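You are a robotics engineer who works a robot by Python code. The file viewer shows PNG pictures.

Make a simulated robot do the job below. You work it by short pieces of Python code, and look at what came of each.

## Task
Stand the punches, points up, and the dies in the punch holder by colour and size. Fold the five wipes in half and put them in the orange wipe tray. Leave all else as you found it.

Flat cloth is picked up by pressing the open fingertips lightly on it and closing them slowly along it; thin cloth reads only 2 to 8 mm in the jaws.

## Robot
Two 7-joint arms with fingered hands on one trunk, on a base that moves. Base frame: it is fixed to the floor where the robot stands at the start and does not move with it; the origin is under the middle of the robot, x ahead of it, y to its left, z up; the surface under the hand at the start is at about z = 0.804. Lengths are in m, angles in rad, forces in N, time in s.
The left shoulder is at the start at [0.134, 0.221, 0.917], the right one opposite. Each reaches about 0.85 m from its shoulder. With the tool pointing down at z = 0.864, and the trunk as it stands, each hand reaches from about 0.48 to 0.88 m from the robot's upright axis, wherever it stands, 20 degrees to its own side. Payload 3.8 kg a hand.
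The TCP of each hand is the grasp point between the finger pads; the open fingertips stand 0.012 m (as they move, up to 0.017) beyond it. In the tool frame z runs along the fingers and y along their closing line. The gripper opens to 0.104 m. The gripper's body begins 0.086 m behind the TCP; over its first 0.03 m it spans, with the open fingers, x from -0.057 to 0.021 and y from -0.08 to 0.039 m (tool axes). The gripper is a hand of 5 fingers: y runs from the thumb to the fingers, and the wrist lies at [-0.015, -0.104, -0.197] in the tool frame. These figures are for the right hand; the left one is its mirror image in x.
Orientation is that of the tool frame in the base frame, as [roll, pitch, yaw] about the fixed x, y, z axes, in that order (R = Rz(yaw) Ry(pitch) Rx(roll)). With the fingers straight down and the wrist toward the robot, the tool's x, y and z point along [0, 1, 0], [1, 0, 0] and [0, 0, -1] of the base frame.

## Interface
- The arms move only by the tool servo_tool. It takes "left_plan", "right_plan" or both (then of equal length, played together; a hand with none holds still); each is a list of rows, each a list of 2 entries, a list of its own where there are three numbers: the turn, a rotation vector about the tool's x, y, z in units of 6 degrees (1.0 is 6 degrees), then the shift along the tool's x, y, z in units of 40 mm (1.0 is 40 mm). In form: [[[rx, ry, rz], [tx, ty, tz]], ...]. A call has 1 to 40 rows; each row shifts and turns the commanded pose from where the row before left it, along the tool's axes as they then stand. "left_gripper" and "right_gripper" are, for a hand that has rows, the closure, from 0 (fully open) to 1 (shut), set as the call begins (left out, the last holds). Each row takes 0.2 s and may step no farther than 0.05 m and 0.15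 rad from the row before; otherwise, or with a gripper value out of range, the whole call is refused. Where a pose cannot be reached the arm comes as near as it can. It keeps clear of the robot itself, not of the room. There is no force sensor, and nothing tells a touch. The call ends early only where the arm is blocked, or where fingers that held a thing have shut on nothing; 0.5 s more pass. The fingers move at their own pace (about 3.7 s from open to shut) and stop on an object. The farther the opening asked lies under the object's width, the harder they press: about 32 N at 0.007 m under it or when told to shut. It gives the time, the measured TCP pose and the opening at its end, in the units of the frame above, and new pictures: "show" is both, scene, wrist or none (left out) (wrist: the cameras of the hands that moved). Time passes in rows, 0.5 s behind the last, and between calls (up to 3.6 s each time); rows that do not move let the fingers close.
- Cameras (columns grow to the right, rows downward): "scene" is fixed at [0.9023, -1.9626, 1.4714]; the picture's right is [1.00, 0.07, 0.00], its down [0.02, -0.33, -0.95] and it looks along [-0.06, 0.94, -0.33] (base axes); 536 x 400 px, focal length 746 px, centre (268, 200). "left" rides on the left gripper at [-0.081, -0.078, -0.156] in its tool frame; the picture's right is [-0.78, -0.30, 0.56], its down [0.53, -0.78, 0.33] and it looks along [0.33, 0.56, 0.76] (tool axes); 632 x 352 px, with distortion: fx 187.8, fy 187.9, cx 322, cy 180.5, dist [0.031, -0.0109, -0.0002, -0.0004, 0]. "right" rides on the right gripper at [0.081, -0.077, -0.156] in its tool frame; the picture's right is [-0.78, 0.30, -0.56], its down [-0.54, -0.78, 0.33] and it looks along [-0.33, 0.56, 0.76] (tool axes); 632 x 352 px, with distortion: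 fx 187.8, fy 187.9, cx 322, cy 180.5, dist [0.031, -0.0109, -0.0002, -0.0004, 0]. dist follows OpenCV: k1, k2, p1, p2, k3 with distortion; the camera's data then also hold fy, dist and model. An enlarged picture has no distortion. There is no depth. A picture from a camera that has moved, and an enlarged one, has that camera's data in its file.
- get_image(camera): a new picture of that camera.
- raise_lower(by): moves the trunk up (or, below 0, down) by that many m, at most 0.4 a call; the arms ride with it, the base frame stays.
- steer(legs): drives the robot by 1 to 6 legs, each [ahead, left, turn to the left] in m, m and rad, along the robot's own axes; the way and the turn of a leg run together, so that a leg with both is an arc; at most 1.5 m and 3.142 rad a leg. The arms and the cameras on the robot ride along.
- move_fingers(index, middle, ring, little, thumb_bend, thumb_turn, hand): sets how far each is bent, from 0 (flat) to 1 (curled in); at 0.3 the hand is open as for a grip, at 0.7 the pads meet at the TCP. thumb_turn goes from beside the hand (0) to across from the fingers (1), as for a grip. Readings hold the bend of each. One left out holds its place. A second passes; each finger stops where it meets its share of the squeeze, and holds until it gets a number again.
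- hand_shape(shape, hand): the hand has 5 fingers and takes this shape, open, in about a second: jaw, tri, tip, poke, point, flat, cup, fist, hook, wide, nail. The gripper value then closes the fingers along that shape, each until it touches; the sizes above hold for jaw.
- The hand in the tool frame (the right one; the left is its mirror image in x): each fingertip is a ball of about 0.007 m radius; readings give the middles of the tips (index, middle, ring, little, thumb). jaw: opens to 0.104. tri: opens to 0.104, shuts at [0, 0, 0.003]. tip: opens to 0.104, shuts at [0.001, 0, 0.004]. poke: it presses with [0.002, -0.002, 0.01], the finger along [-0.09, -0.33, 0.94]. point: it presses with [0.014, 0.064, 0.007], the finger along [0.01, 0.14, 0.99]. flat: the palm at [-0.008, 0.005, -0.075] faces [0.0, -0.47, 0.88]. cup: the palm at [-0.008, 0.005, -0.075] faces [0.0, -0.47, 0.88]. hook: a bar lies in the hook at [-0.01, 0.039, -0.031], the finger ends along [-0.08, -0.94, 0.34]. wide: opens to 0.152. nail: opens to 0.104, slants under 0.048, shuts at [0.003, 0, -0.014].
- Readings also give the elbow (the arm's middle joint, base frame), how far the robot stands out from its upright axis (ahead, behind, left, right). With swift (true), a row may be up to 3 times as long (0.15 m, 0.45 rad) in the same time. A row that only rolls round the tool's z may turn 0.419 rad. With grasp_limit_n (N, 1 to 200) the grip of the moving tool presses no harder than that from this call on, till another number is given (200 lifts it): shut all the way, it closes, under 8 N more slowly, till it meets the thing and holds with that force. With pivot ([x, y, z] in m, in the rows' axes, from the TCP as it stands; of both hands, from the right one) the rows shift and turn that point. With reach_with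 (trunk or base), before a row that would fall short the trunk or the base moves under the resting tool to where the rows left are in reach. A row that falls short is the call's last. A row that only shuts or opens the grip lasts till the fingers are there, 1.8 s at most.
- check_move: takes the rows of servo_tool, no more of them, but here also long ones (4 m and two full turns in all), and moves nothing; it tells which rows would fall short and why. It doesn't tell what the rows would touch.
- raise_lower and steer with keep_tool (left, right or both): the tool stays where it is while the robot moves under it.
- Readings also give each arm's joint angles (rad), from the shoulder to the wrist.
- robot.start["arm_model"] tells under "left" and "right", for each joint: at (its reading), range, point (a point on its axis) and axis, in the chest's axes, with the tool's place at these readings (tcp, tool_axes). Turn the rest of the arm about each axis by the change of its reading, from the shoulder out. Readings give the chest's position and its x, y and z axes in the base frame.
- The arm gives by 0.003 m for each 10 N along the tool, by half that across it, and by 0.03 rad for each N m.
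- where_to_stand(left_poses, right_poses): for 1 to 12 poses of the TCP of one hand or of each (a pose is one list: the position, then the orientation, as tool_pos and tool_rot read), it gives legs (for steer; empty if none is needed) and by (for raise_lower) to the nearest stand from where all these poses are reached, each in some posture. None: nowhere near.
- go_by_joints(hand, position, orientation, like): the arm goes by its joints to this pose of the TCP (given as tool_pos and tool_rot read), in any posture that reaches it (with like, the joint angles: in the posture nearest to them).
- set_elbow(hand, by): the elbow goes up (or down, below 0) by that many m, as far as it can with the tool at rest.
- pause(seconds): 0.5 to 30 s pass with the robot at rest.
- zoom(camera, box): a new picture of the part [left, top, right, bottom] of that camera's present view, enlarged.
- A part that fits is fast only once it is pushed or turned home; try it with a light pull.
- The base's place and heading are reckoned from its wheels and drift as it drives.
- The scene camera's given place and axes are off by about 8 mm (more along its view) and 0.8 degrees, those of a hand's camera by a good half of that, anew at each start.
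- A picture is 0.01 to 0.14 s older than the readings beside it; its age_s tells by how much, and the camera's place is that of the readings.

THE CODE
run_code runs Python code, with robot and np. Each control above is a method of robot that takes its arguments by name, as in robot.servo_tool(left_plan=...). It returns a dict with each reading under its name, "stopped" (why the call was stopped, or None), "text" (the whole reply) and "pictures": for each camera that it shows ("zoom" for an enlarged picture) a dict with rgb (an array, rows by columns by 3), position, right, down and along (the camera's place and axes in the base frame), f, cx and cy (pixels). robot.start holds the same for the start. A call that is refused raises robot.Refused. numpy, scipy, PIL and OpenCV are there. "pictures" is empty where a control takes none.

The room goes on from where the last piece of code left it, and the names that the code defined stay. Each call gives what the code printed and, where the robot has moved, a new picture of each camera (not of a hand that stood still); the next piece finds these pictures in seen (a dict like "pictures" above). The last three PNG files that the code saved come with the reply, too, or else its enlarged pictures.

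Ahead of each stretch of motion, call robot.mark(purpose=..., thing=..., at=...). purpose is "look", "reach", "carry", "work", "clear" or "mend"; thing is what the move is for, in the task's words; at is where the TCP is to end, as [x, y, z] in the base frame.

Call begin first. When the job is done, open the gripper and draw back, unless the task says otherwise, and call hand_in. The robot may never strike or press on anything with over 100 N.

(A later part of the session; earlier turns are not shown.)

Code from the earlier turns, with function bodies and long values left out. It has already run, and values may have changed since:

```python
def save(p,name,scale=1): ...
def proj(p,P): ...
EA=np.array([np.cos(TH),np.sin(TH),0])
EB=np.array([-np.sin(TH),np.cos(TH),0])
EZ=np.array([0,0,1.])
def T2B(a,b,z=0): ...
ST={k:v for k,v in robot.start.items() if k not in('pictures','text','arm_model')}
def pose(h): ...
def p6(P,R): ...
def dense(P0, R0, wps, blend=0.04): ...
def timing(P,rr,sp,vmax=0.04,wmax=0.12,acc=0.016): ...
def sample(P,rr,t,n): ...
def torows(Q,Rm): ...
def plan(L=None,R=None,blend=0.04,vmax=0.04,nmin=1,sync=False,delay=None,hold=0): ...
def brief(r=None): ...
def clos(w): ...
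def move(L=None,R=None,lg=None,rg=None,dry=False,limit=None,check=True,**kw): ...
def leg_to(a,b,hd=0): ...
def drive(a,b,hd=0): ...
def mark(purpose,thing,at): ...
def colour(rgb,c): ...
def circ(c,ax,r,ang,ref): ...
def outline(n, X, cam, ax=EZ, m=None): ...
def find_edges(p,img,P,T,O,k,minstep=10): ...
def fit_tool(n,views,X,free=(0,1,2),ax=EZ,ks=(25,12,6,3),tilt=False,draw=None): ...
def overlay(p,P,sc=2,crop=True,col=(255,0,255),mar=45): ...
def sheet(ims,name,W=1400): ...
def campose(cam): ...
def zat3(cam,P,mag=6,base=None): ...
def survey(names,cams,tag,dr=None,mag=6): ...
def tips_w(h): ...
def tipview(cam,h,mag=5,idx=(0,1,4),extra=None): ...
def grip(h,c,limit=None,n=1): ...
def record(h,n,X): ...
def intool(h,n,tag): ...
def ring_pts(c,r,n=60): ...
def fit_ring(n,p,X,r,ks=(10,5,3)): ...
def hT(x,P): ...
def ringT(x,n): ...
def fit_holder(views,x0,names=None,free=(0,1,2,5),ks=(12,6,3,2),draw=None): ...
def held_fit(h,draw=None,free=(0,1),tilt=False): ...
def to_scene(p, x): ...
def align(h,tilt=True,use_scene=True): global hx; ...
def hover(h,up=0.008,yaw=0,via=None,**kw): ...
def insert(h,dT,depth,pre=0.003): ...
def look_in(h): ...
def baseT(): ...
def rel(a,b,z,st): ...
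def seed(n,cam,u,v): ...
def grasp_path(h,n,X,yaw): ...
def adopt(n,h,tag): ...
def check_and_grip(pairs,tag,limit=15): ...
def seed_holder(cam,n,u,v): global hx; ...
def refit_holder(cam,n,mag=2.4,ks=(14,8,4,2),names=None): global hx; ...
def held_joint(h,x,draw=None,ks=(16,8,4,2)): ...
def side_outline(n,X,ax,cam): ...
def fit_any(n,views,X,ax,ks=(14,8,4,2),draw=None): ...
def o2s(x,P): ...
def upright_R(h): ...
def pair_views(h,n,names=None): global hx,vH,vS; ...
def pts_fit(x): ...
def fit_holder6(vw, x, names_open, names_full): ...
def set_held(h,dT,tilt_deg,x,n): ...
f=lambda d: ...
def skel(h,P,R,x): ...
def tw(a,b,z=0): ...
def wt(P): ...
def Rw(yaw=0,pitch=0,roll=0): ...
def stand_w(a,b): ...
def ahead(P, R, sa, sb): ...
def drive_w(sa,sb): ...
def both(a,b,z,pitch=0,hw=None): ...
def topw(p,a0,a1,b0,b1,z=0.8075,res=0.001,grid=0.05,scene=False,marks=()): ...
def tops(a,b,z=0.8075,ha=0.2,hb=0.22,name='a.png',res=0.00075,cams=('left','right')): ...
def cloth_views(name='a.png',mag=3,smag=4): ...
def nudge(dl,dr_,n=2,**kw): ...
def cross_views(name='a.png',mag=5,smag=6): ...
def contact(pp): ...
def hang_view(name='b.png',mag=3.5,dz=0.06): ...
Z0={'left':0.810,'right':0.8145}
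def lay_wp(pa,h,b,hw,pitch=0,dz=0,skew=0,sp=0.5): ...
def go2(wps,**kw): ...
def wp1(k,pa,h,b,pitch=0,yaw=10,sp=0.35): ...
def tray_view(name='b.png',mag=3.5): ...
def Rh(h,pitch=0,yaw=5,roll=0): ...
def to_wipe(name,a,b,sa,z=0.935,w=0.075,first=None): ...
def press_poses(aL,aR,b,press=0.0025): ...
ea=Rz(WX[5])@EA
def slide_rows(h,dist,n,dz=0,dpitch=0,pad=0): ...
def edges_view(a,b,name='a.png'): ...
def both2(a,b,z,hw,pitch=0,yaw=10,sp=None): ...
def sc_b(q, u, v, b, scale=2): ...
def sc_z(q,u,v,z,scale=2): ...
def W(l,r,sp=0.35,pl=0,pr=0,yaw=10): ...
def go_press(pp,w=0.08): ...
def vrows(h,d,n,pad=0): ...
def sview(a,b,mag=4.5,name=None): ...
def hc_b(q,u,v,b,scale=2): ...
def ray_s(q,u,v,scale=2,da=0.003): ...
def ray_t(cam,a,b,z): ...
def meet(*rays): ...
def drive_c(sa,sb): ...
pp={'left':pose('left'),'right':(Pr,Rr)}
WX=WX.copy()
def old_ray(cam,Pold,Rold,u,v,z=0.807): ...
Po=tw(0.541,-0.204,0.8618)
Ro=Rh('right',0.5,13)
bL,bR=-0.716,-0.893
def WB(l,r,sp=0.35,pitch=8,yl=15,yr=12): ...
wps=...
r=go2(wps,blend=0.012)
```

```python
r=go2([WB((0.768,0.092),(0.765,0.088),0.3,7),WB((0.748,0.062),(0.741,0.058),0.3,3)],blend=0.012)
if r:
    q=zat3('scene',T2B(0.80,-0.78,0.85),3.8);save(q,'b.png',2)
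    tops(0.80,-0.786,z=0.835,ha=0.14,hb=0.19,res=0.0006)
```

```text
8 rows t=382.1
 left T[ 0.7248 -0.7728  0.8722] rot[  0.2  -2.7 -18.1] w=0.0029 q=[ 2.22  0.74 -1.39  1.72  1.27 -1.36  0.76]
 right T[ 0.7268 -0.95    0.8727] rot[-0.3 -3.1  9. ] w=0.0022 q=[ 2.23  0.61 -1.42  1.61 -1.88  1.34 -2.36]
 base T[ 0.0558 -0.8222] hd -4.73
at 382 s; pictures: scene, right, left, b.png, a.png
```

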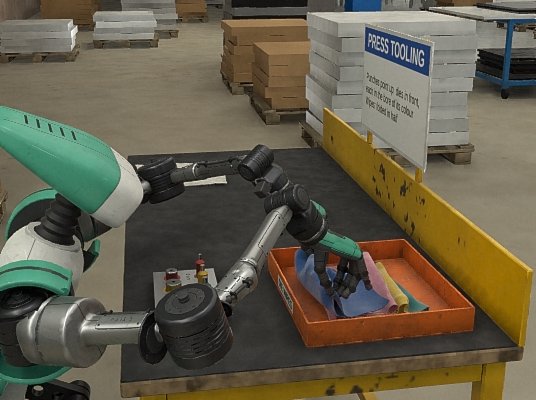

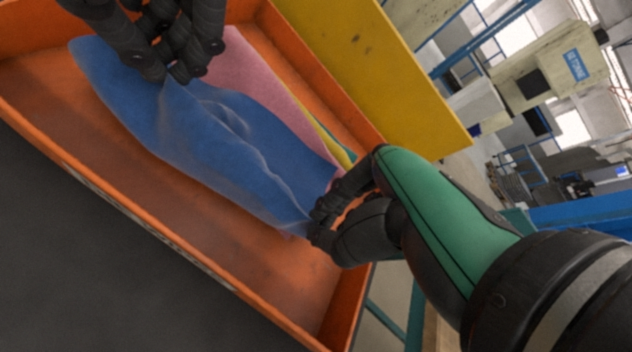

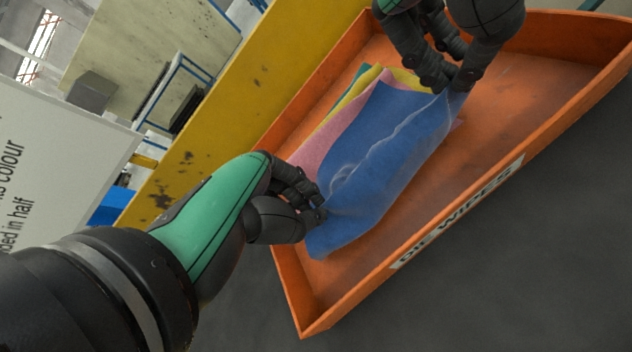

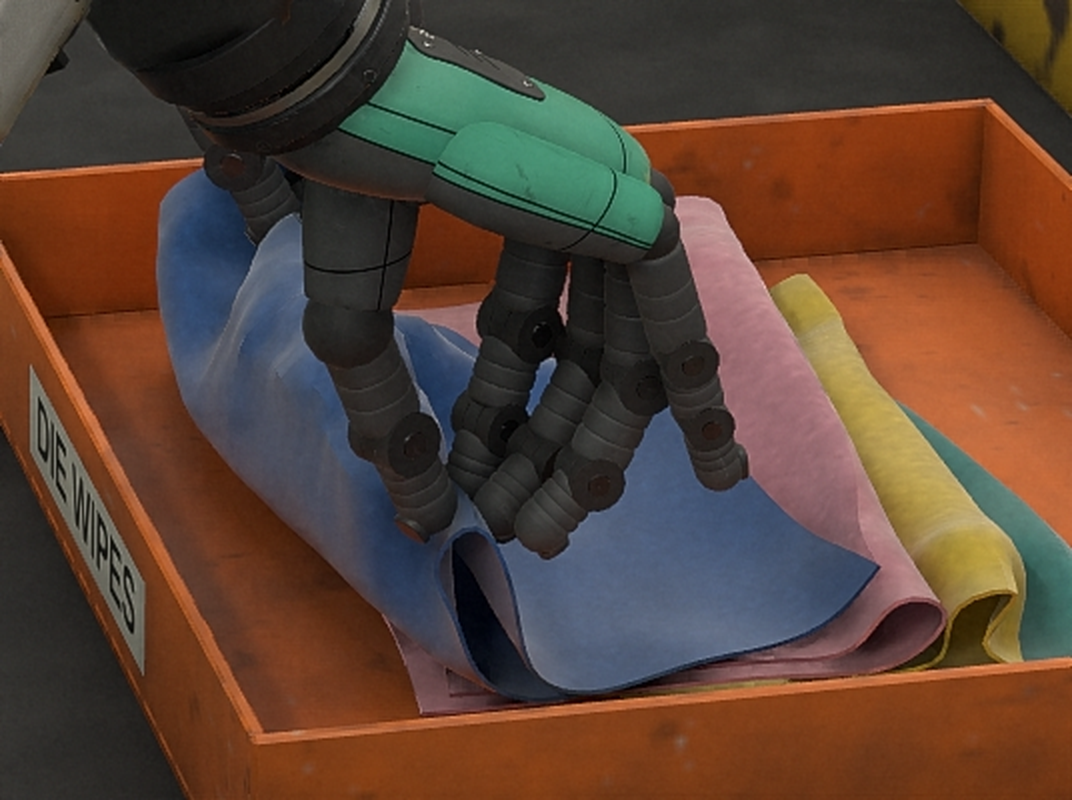

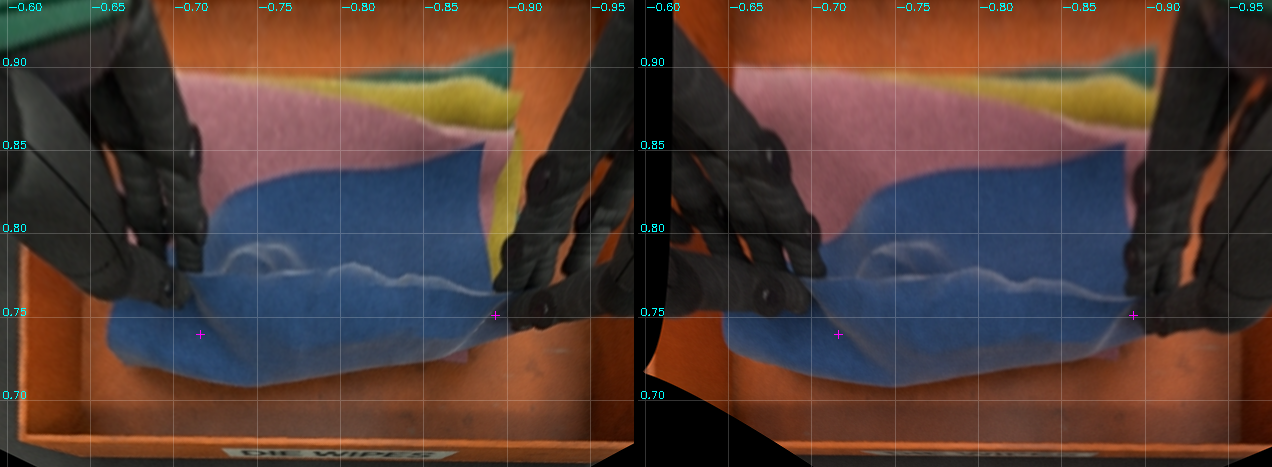

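```python
qa=zat3('right',tw(0.775,-0.70,0.84),2.6);qc=zat3('left',tw(0.775,-0.70,0.84),2.6)
save(qa,'a.png',1.8);save(qc,'c.png',1.8)
qd=zat3('left',tw(0.79,-0.87,0.835),3.5);save(qd,'b.png',1.6)
```

```text
at 382 s; pictures: a.png, c.png, b.png
```

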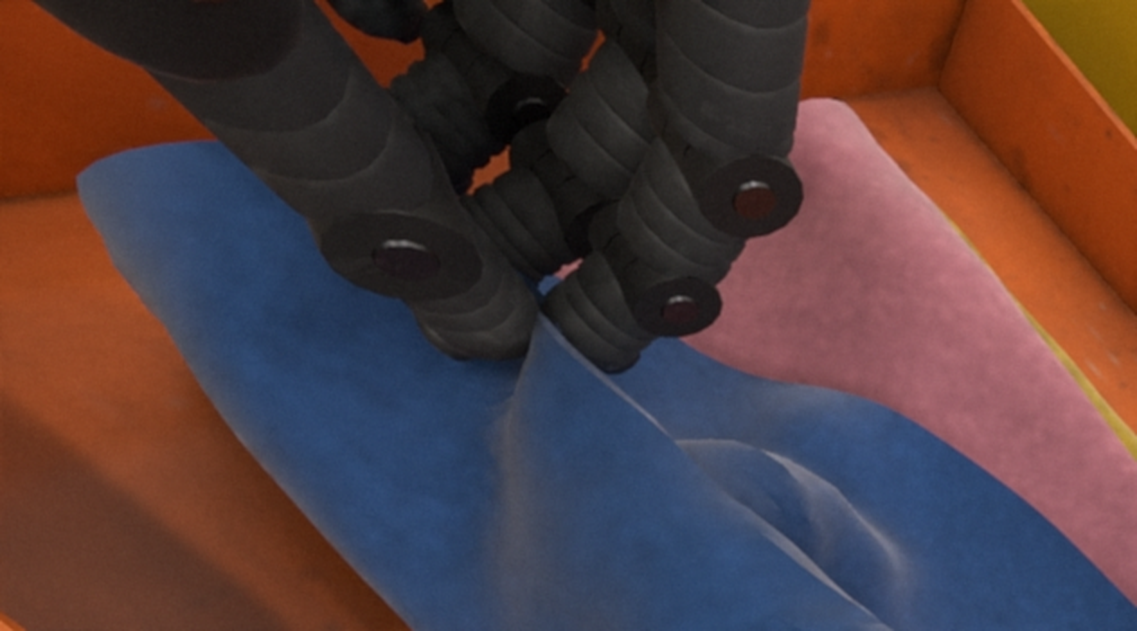

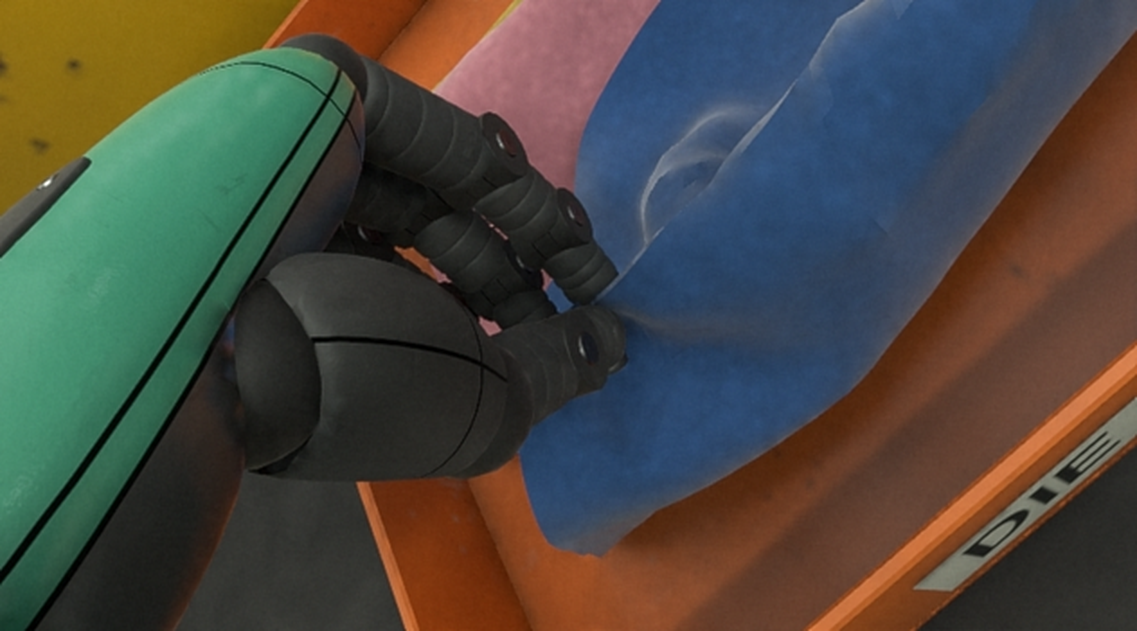

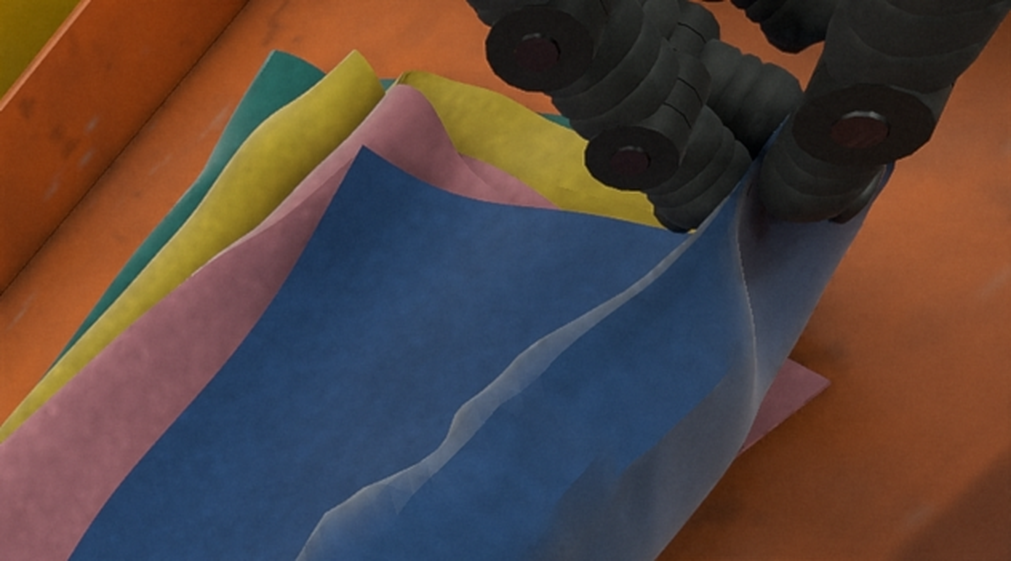

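```python
bL,bR=-0.721,-0.890
mark('mend','blue wipe',tw(0.85,bR,0.94))
k=dict(yl=18,yr=12)
wps=[WB((0.79,0.15),(0.785,0.135),0.6,8,**k),WB((0.850,0.205),(0.845,0.178),0.6,16,**k),WB((0.885,0.200),(0.882,0.170),0.4,22,**k),WB((0.884,0.178),(0.882,0.146),0.3,22,**k),WB((0.850,0.152),(0.846,0.128),0.3,16,**k)]
r=go2(wps,blend=0.012)
if r:
    q=zat3('scene',T2B(0.84,-0.78,0.88),3.8);save(q,'b.png',2)
    tops(0.85,-0.786,z=0.845,ha=0.14,hb=0.19,res=0.0006)
```

```text
17 rows t=386.7
 left T[ 0.8276 -0.7834  0.9621] rot[  2.1 -16.  -20.8] w=0.0025 q=[ 2.31  0.54 -1.38  1.3   1.22 -1.19  0.5 ]
 right T[ 0.8324 -0.9524  0.9421] rot[ -2.1 -15.7   9. ] w=0.0011 q=[ 2.29  0.41 -1.4   1.19 -1.98  1.15 -2.56]
 base T[ 0.0558 -0.8222] hd -4.73
at 387 s; pictures: scene, right, left, b.png, a.png
```

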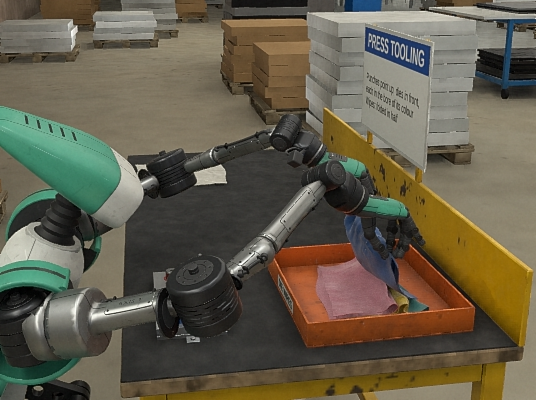

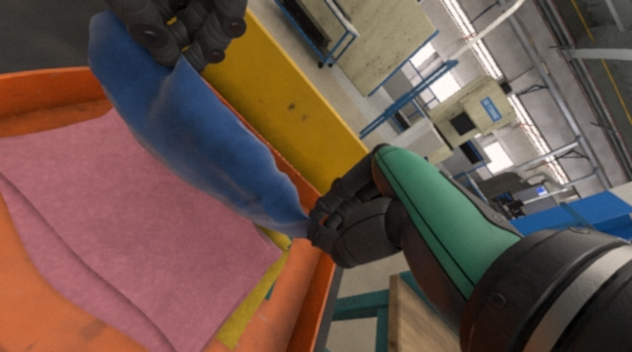

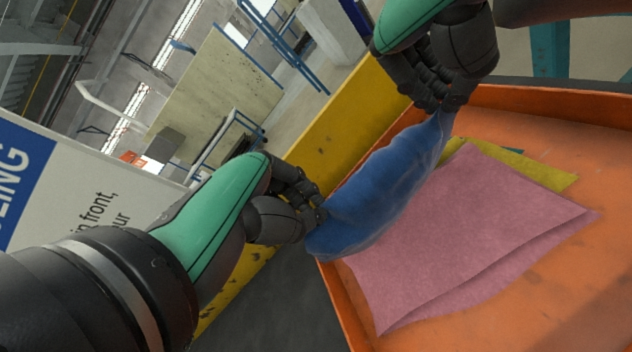

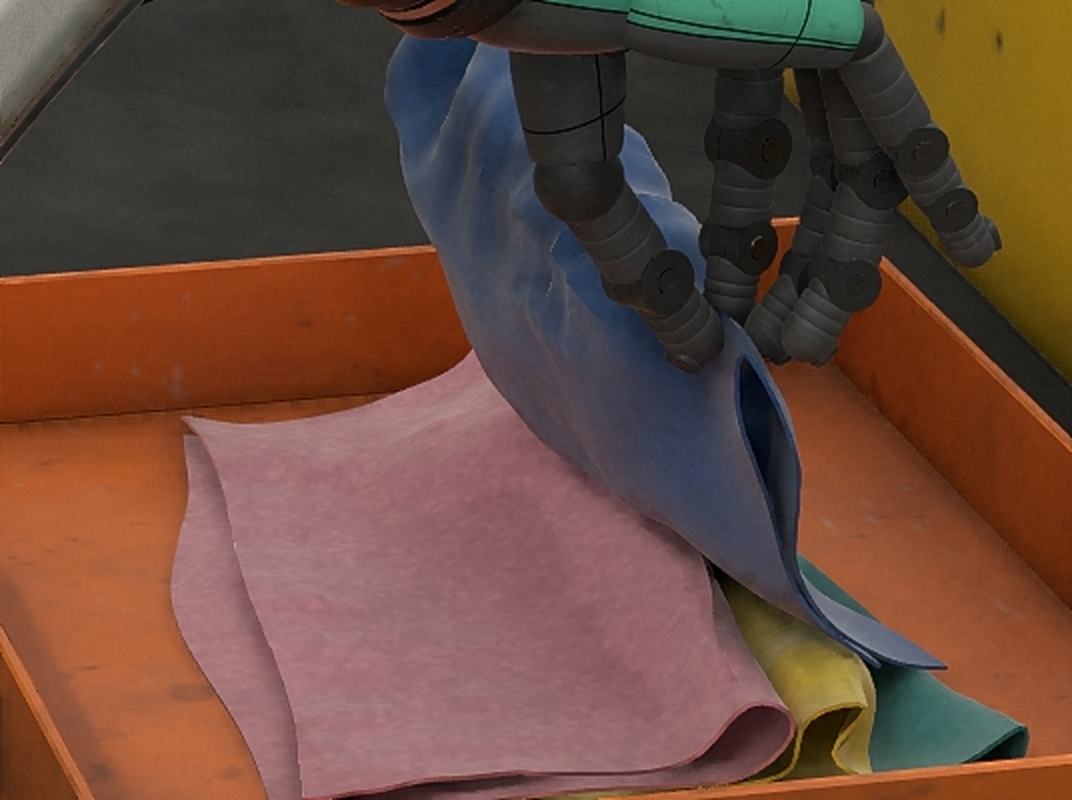

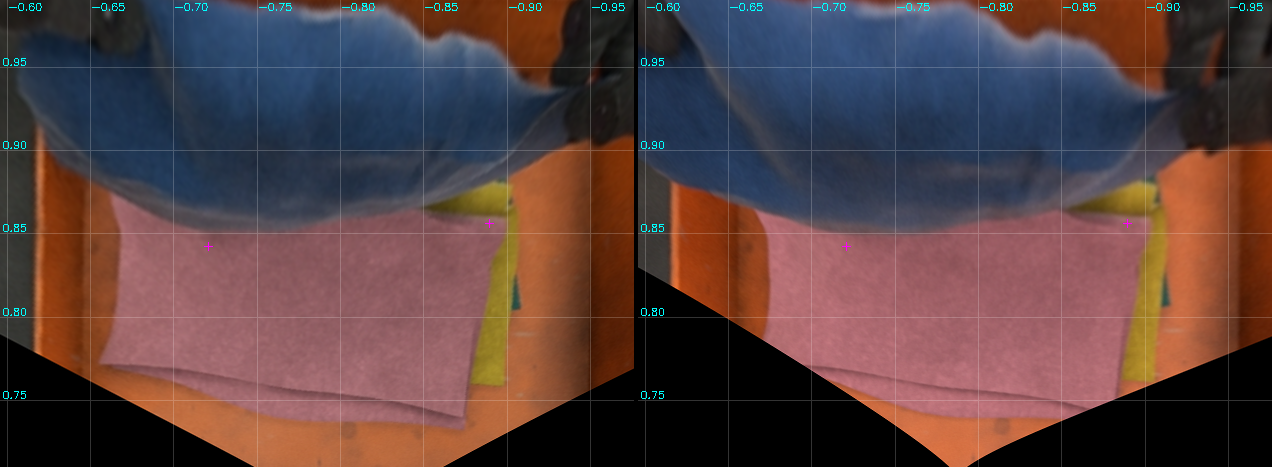

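```python
mark('carry','blue wipe',tw(0.77,bR,0.85))
wps=[WB((0.858,0.122),(0.838,0.120),0.25,16,**k),WB((0.835,0.098),(0.808,0.098),0.3,11,**k),WB((0.812,0.070),(0.778,0.068),0.3,6,**k)]
r=go2(wps,blend=0.01)
if r:
    q=zat3('scene',T2B(0.82,-0.78,0.86),3.8);save(q,'b.png',2)
    tops(0.83,-0.786,z=0.845,ha=0.14,hb=0.19,res=0.0006)
    save(zat3('right',tw(0.84,-0.70,0.85),2.6),'c.png',1.6)
```

```text
10 rows t=389.1
 left T[ 0.7891 -0.7803  0.8804] rot[  0.6  -5.7 -20.9] w=0.0025 q=[ 2.22  0.62 -1.41  1.45  1.28 -1.25  0.58]
 right T[ 0.7643 -0.9495  0.882 ] rot[-0.9 -5.8  8.6] w=0.0007 q=[ 2.23  0.54 -1.42  1.47 -1.92  1.29 -2.42]
 base T[ 0.0558 -0.8222] hd -4.73
at 389 s; pictures: scene, right, left, b.png, a.png, c.png
```

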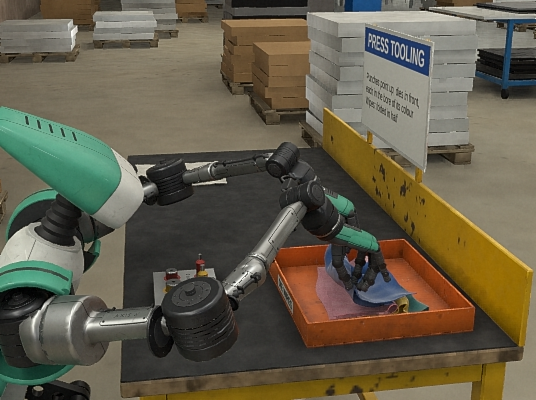

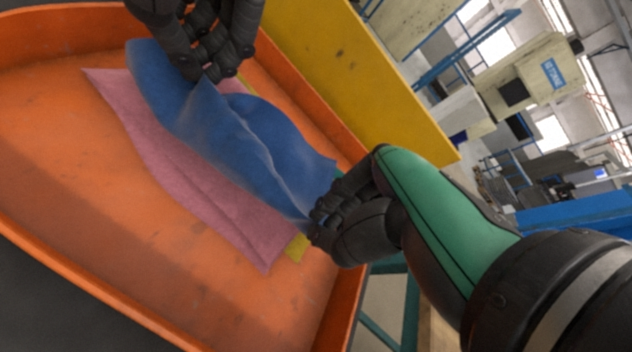

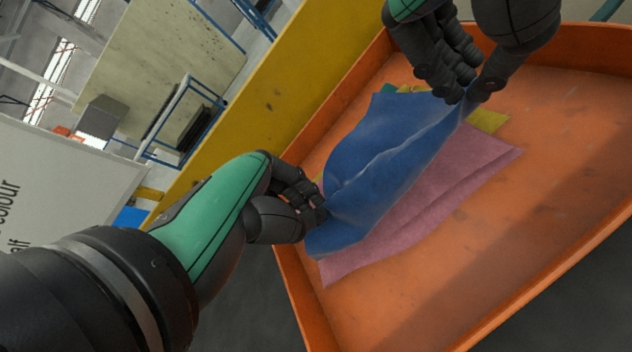

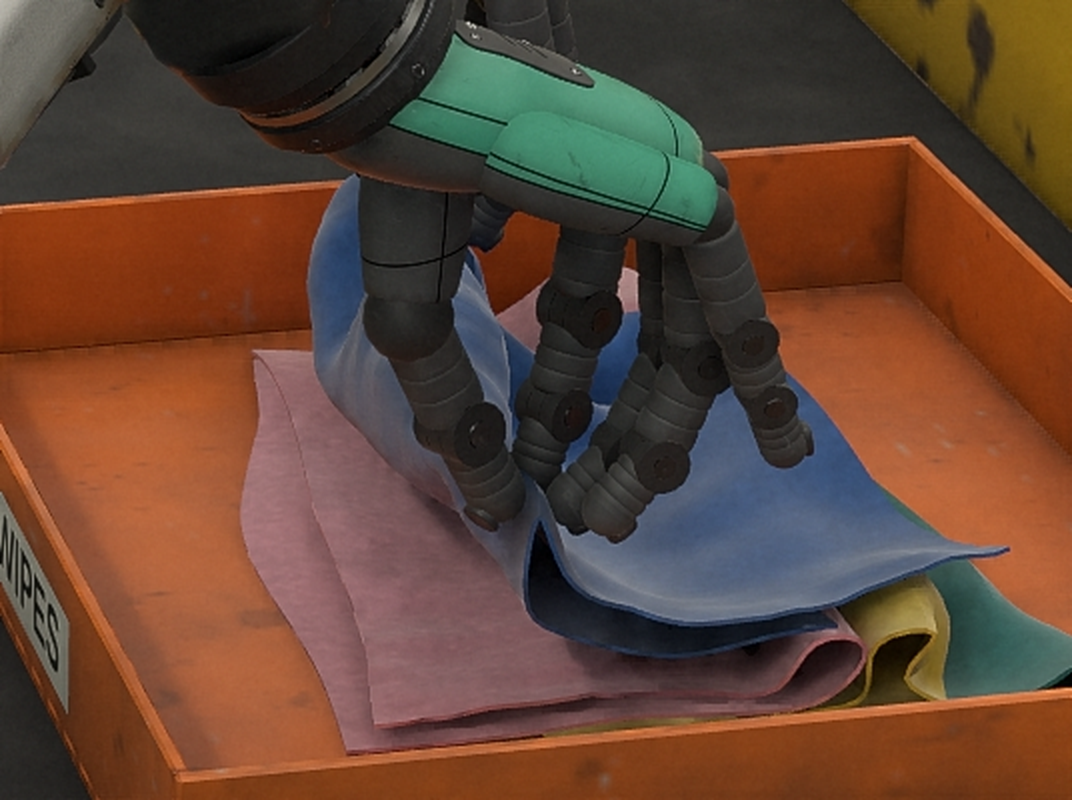

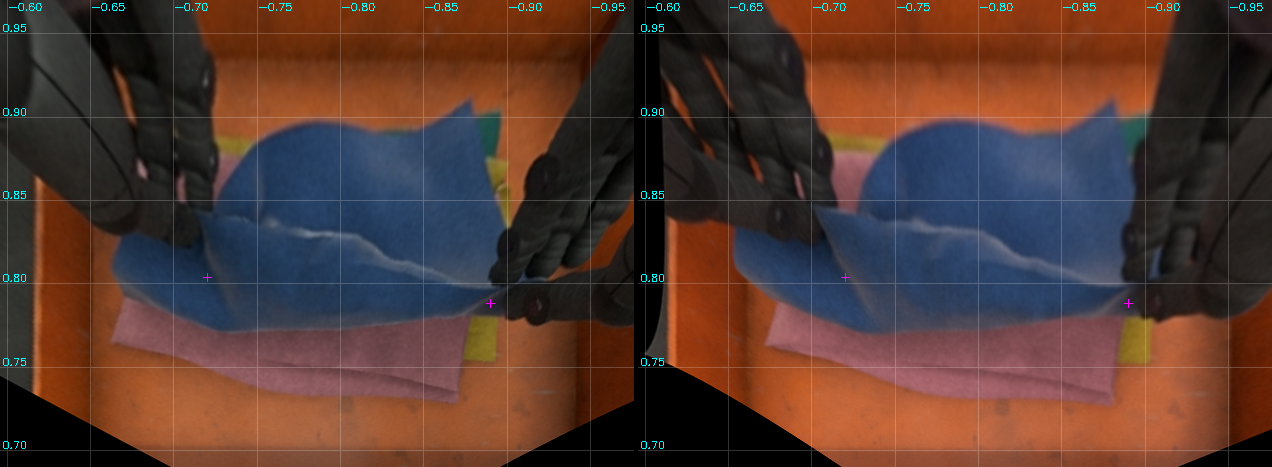

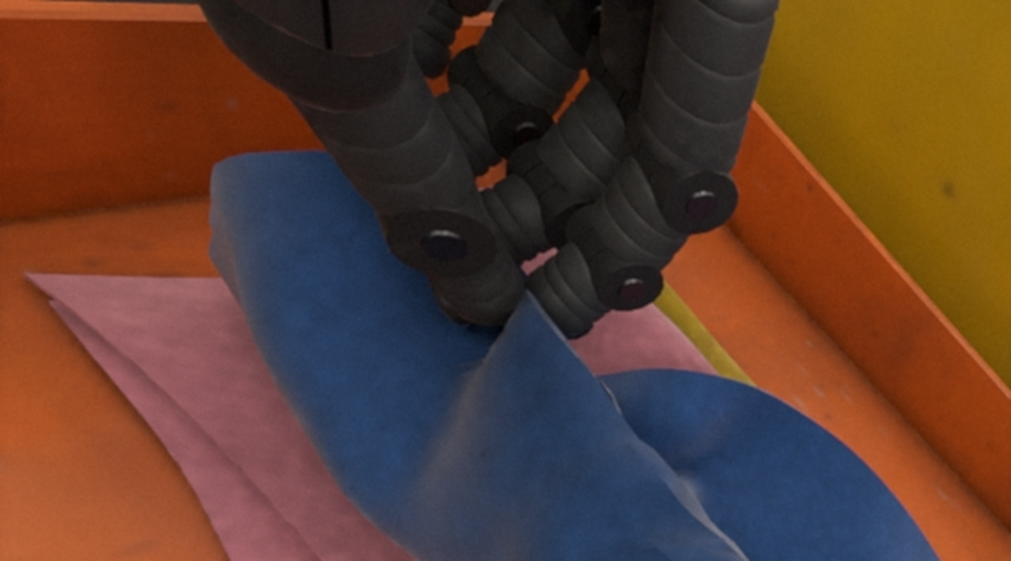

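```python
mark('mend','blue wipe',tw(0.78,-0.70,0.90))
r=go2([WB((0.812,0.047),(0.772,0.048),0.25,3,**k)])
PL,RL=pose('left')
save(zat3('right',tw(0.81,-0.70,0.85),2.4),'c.png',1.4)
r=move(L=[(PL+[0,0,0.045]+ea*0.008,RL,0.35),(tw(0.775,-0.695,0.915),Rh('left',2,12),0.35)],lg=clos(0.055),delay={'left':3},blend=0.012,limit=200)
q=zat3('scene',T2B(0.81,-0.76,0.85),4.2);save(q,'b.png',2)
tops(0.82,-0.776,z=0.838,ha=0.14,hb=0.18,res=0.00058)
```

```text
3 rows t=390.4
 left T[ 0.7899 -0.7812  0.8575] rot[  0.8  -3.4 -21.2] w=0.0025 q=[ 2.19  0.61 -1.41  1.44  1.28 -1.24  0.57]
 right T[ 0.7582 -0.9483  0.8628] rot[-0.7 -3.3  9. ] w=0.0007 q=[ 2.21  0.54 -1.42  1.48 -1.91  1.3  -2.42]
 base T[ 0.0558 -0.8222] hd -4.73
11 rows t=394.2
 left T[ 0.7623 -0.7535  0.9144] rot[  0.1  -2.  -15.1] w=0.0551 q=[ 2.3   0.67 -1.38  1.49  1.34 -1.4   0.65]
 right T[ 0.7588 -0.9487  0.8626] rot[-0.6 -3.2  9. ] w=0.0007 q=[ 2.21  0.54 -1.42  1.48 -1.9   1.3  -2.42]
 base T[ 0.0558 -0.8222] hd -4.73
at 394 s; pictures: scene, right, left, c.png, b.png, a.png
```

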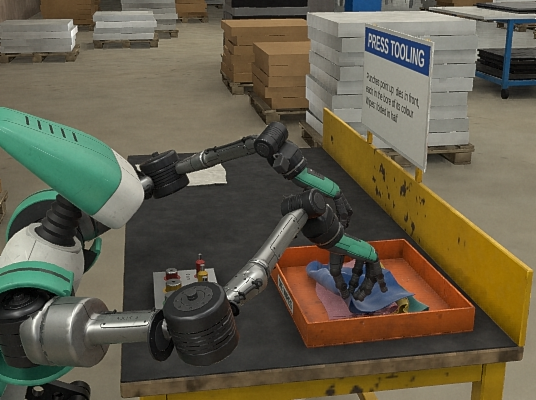

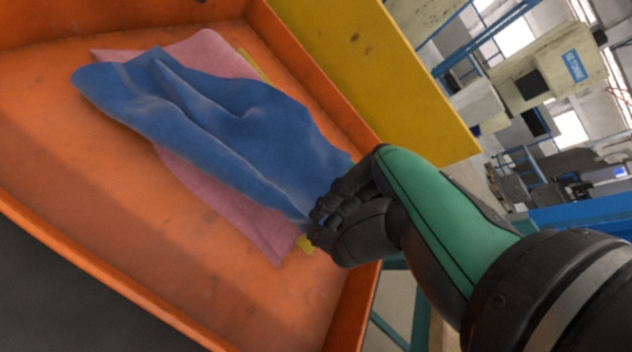

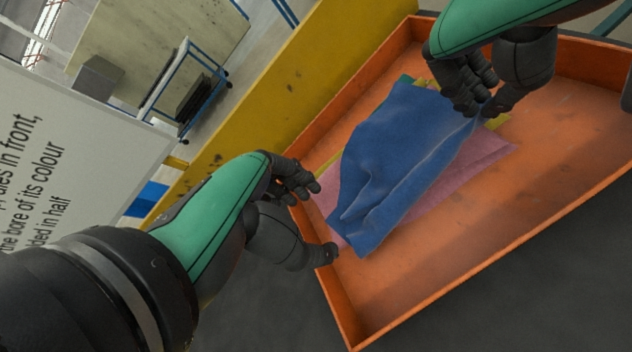

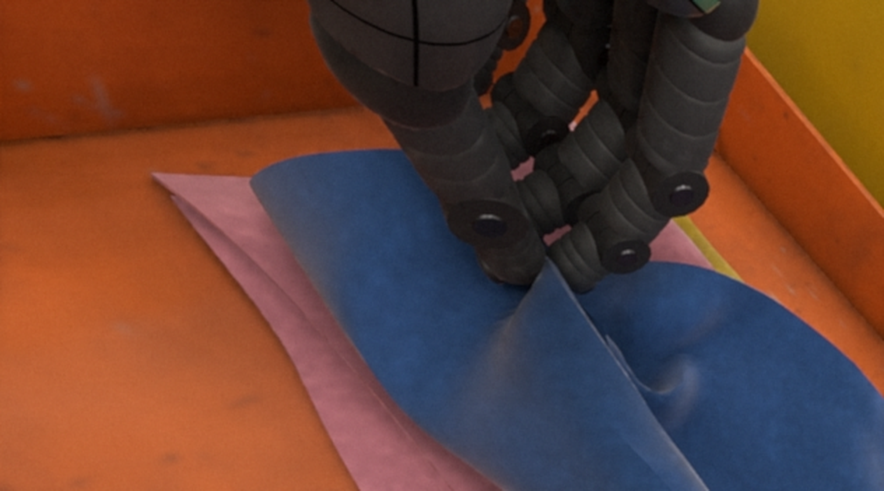

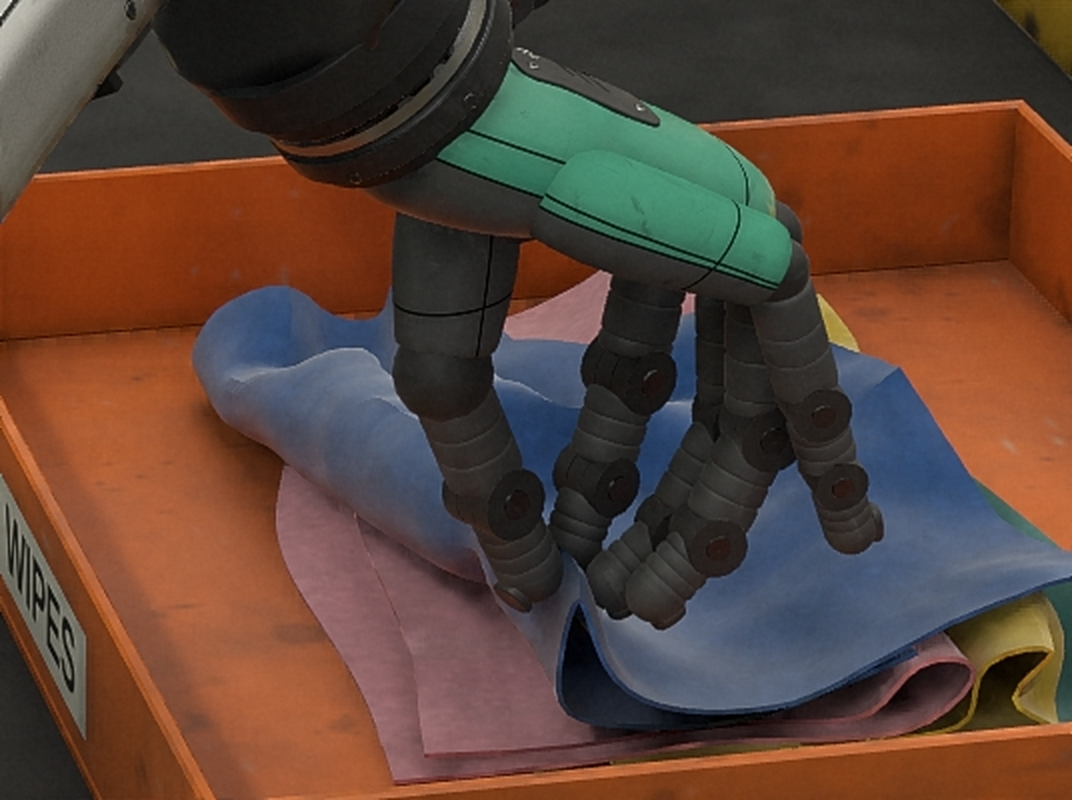

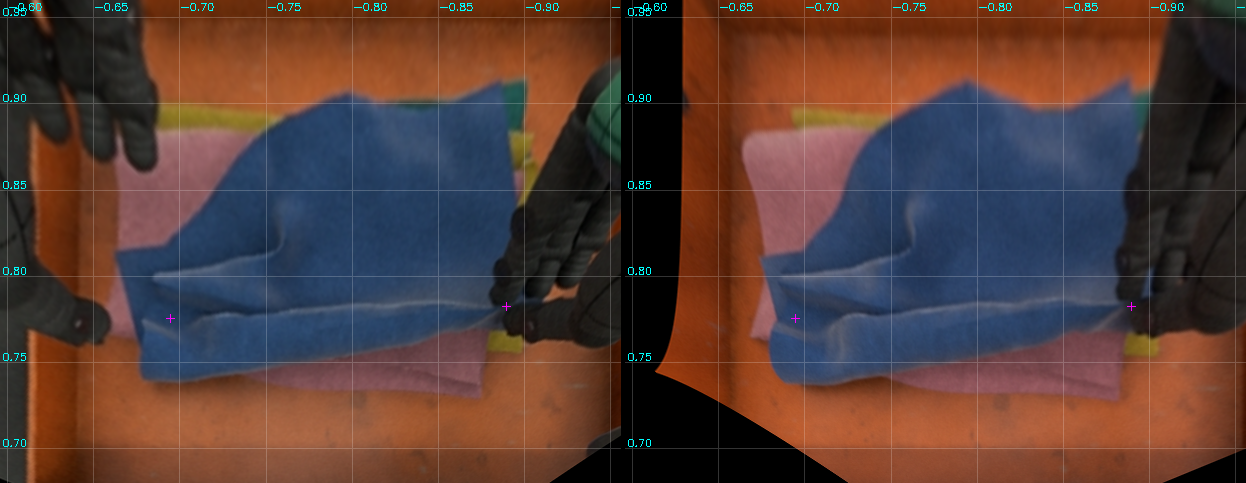

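```python
save(zat3('right',tw(0.83,-0.715,0.84),3.6),'a.png',2)
save(zat3('left',tw(0.82,-0.715,0.84),3.6),'c.png',2)
save(zat3('scene',T2B(0.80,-0.70,0.845),7),'b.png',2)
```

```text
at 394 s; pictures: a.png, c.png, b.png
```

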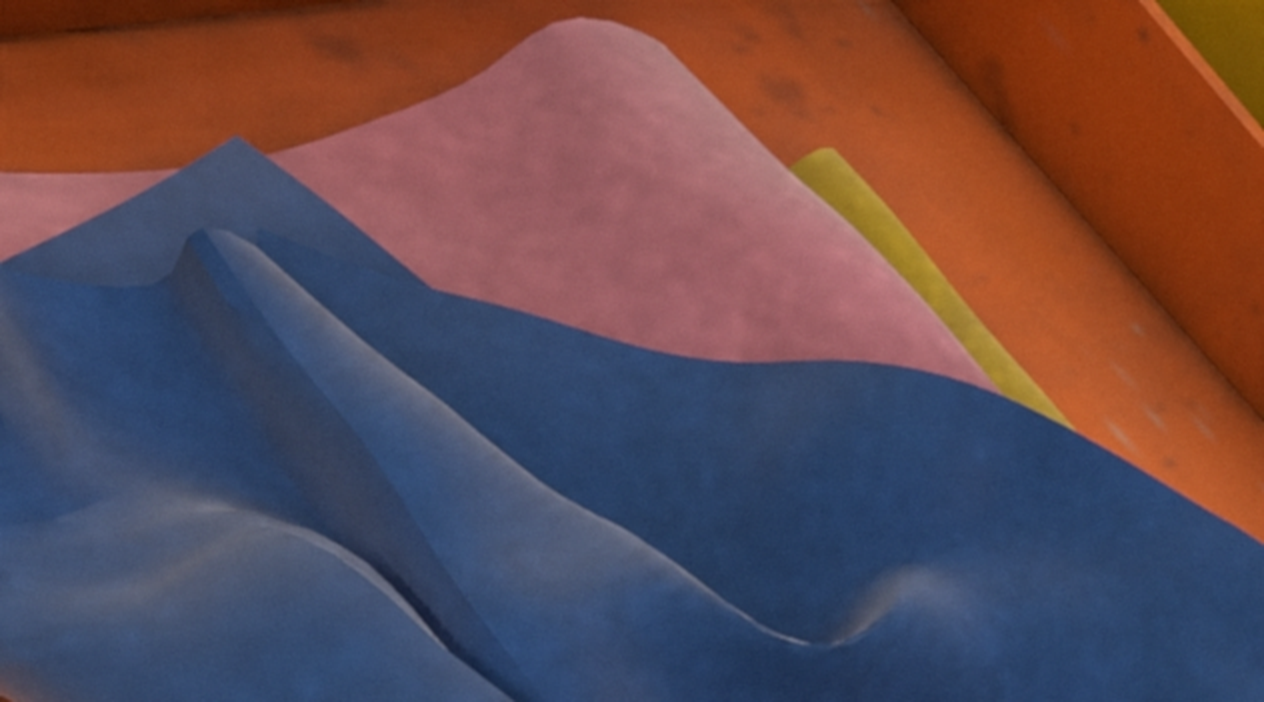

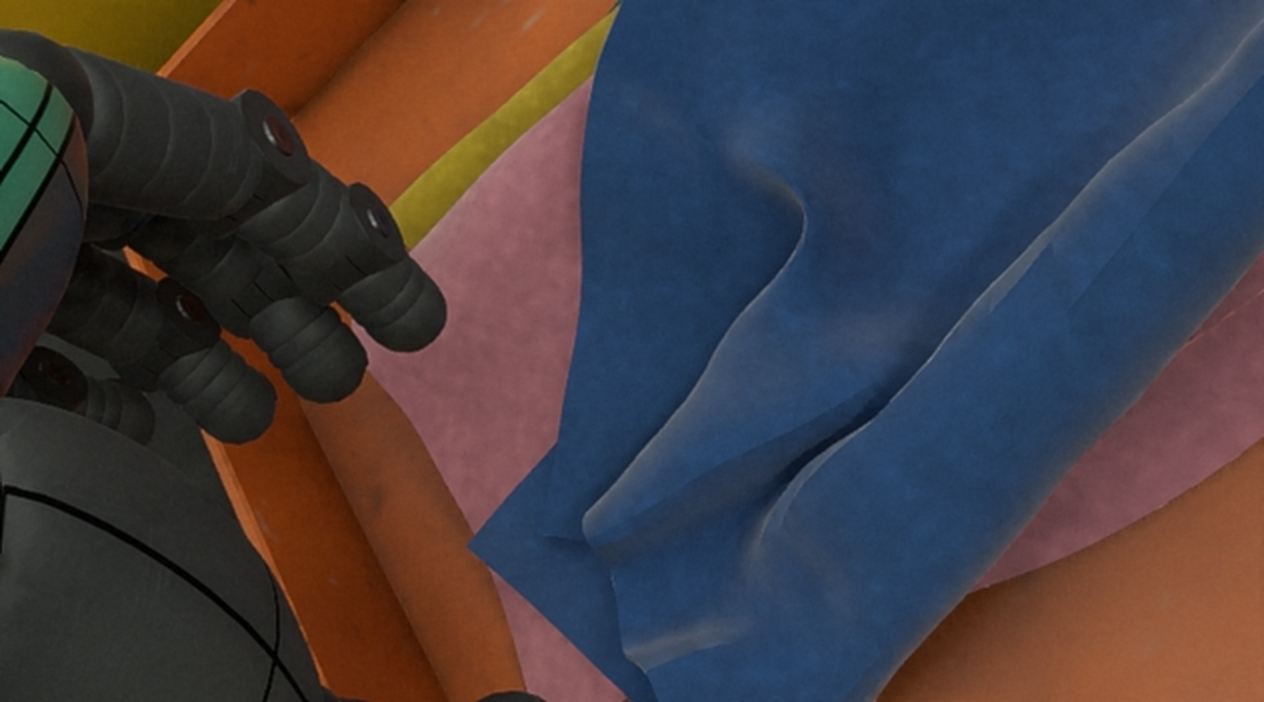

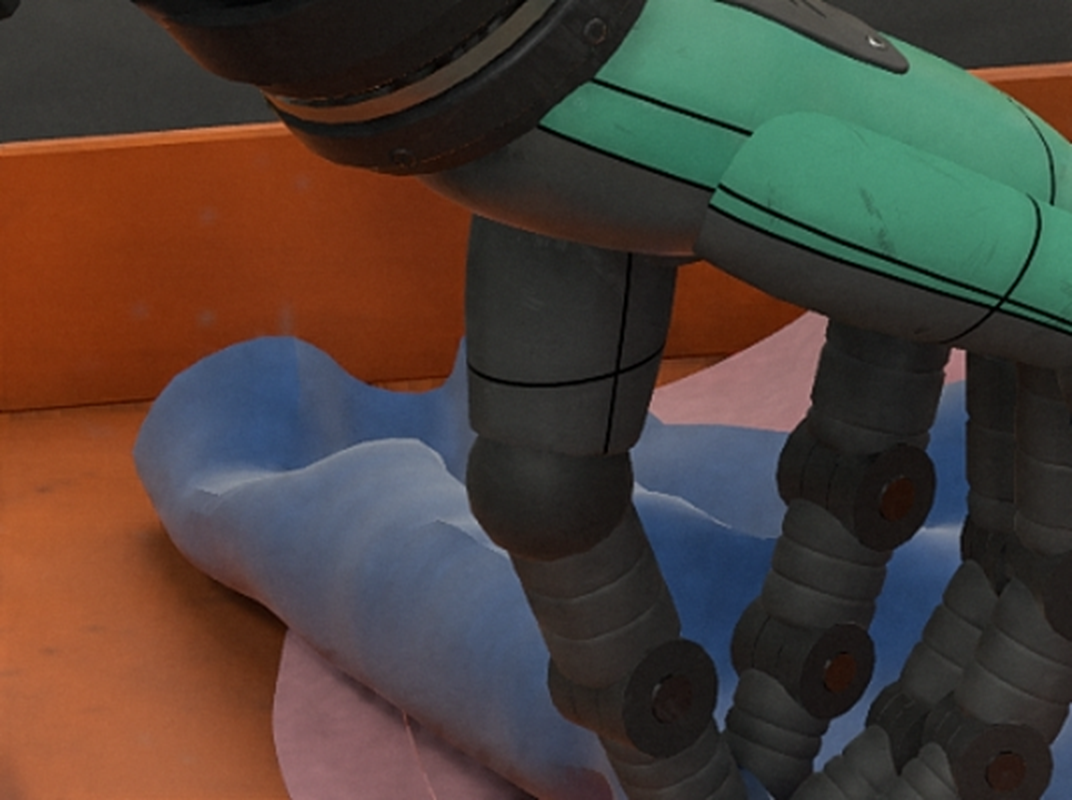

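```python
qb=zat3('scene',T2B(0.80,-0.70,0.845),7)
for n,u,v,b in[('nose',135,455,-0.68),('belly top',270,338,-0.678),('valley',385,390,-0.68),('ridge B',463,340,-0.683),('ridge A',410,440,-0.72),('under',190,565,-0.70),('dent',200,490,-0.71)]: print(n,sc_b(qb,u,v,b))
print(wt(pose('right')[0]),wt(pose('left')[0]))
tops(0.78,-0.72,z=0.848,ha=0.07,hb=0.09,res=0.0003)
```

```text
nose [ 0.742 -0.68   0.832]
belly top [ 0.764 -0.678  0.849]
valley [ 0.782 -0.68   0.84 ]
ridge B [ 0.793 -0.683  0.848]
ridge A [ 0.775 -0.72   0.849]
under [ 0.746 -0.7    0.822]
dent [ 0.745 -0.71   0.839]
[ 0.7824 -0.89    0.8626] [ 0.7754 -0.6949  0.9144]
at 394 s; pictures: a.png
```

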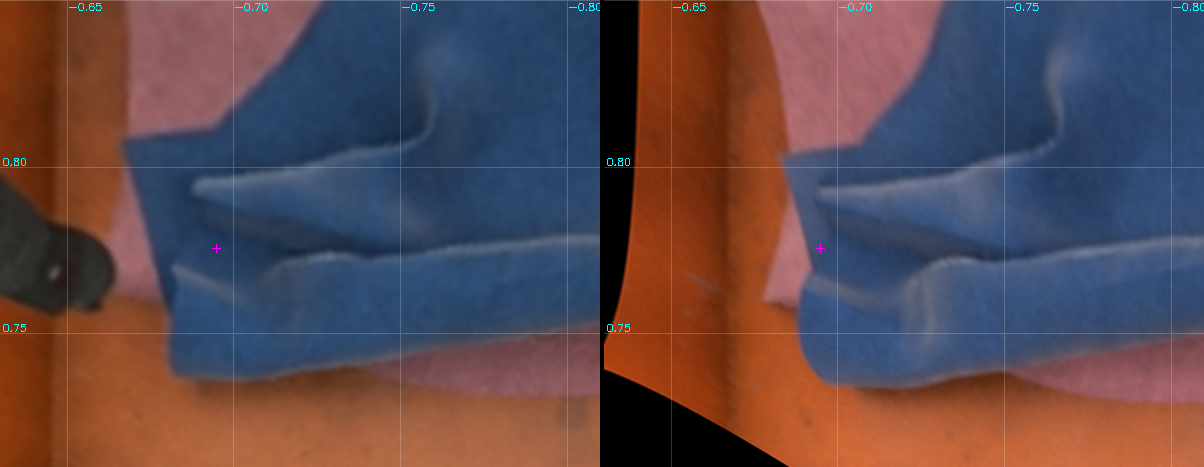

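```python
Pl=tw(0.756,-0.700,0.833);Rl=Rh('left',1,10)
mark('mend','blue wipe',Pl)
r=move(L=[(Pl+[0,0,0.04],Rl,0.4),(Pl,Rl,0.2)],lg=clos(0.04),blend=0.008)
pp['left']=(Pl,Rl)
save(zat3('right',tw(0.76,-0.70,0.84),2.8),'c.png',1.6)
save(zat3('left',tw(0.76,-0.70,0.84),3),'a.png',1.6)
save(zat3('scene',T2B(0.78,-0.70,0.85),7),'b.png',1.6)
print(wt(pose('left')[0]),ST['left_fingertips'])
```

```text
9 rows t=396.4
 left T[ 0.7416 -0.757   0.8335] rot[ -0.3  -0.9 -13.4] w=0.0403 q=[ 2.18  0.76 -1.44  1.69  1.23 -1.32  0.82]
 right T[ 0.7587 -0.9485  0.8628] rot[-0.7 -3.3  9. ] w=0.0007 q=[ 2.21  0.54 -1.42  1.48 -1.91  1.29 -2.42]
 base T[ 0.0558 -0.8222] hd -4.73
[ 0.7549 -0.6995  0.8335] [[-0.0063, 0.0275, 0.0033], [0.0117, 0.0271, 0.0046], [0.0278, 0.0285, 0.0002], [0.0434, 0.0302, -0.0119], [-0.0002, -0.0278, 0.0021]]
at 396 s; pictures: scene, left, c.png, a.png, b.png
```

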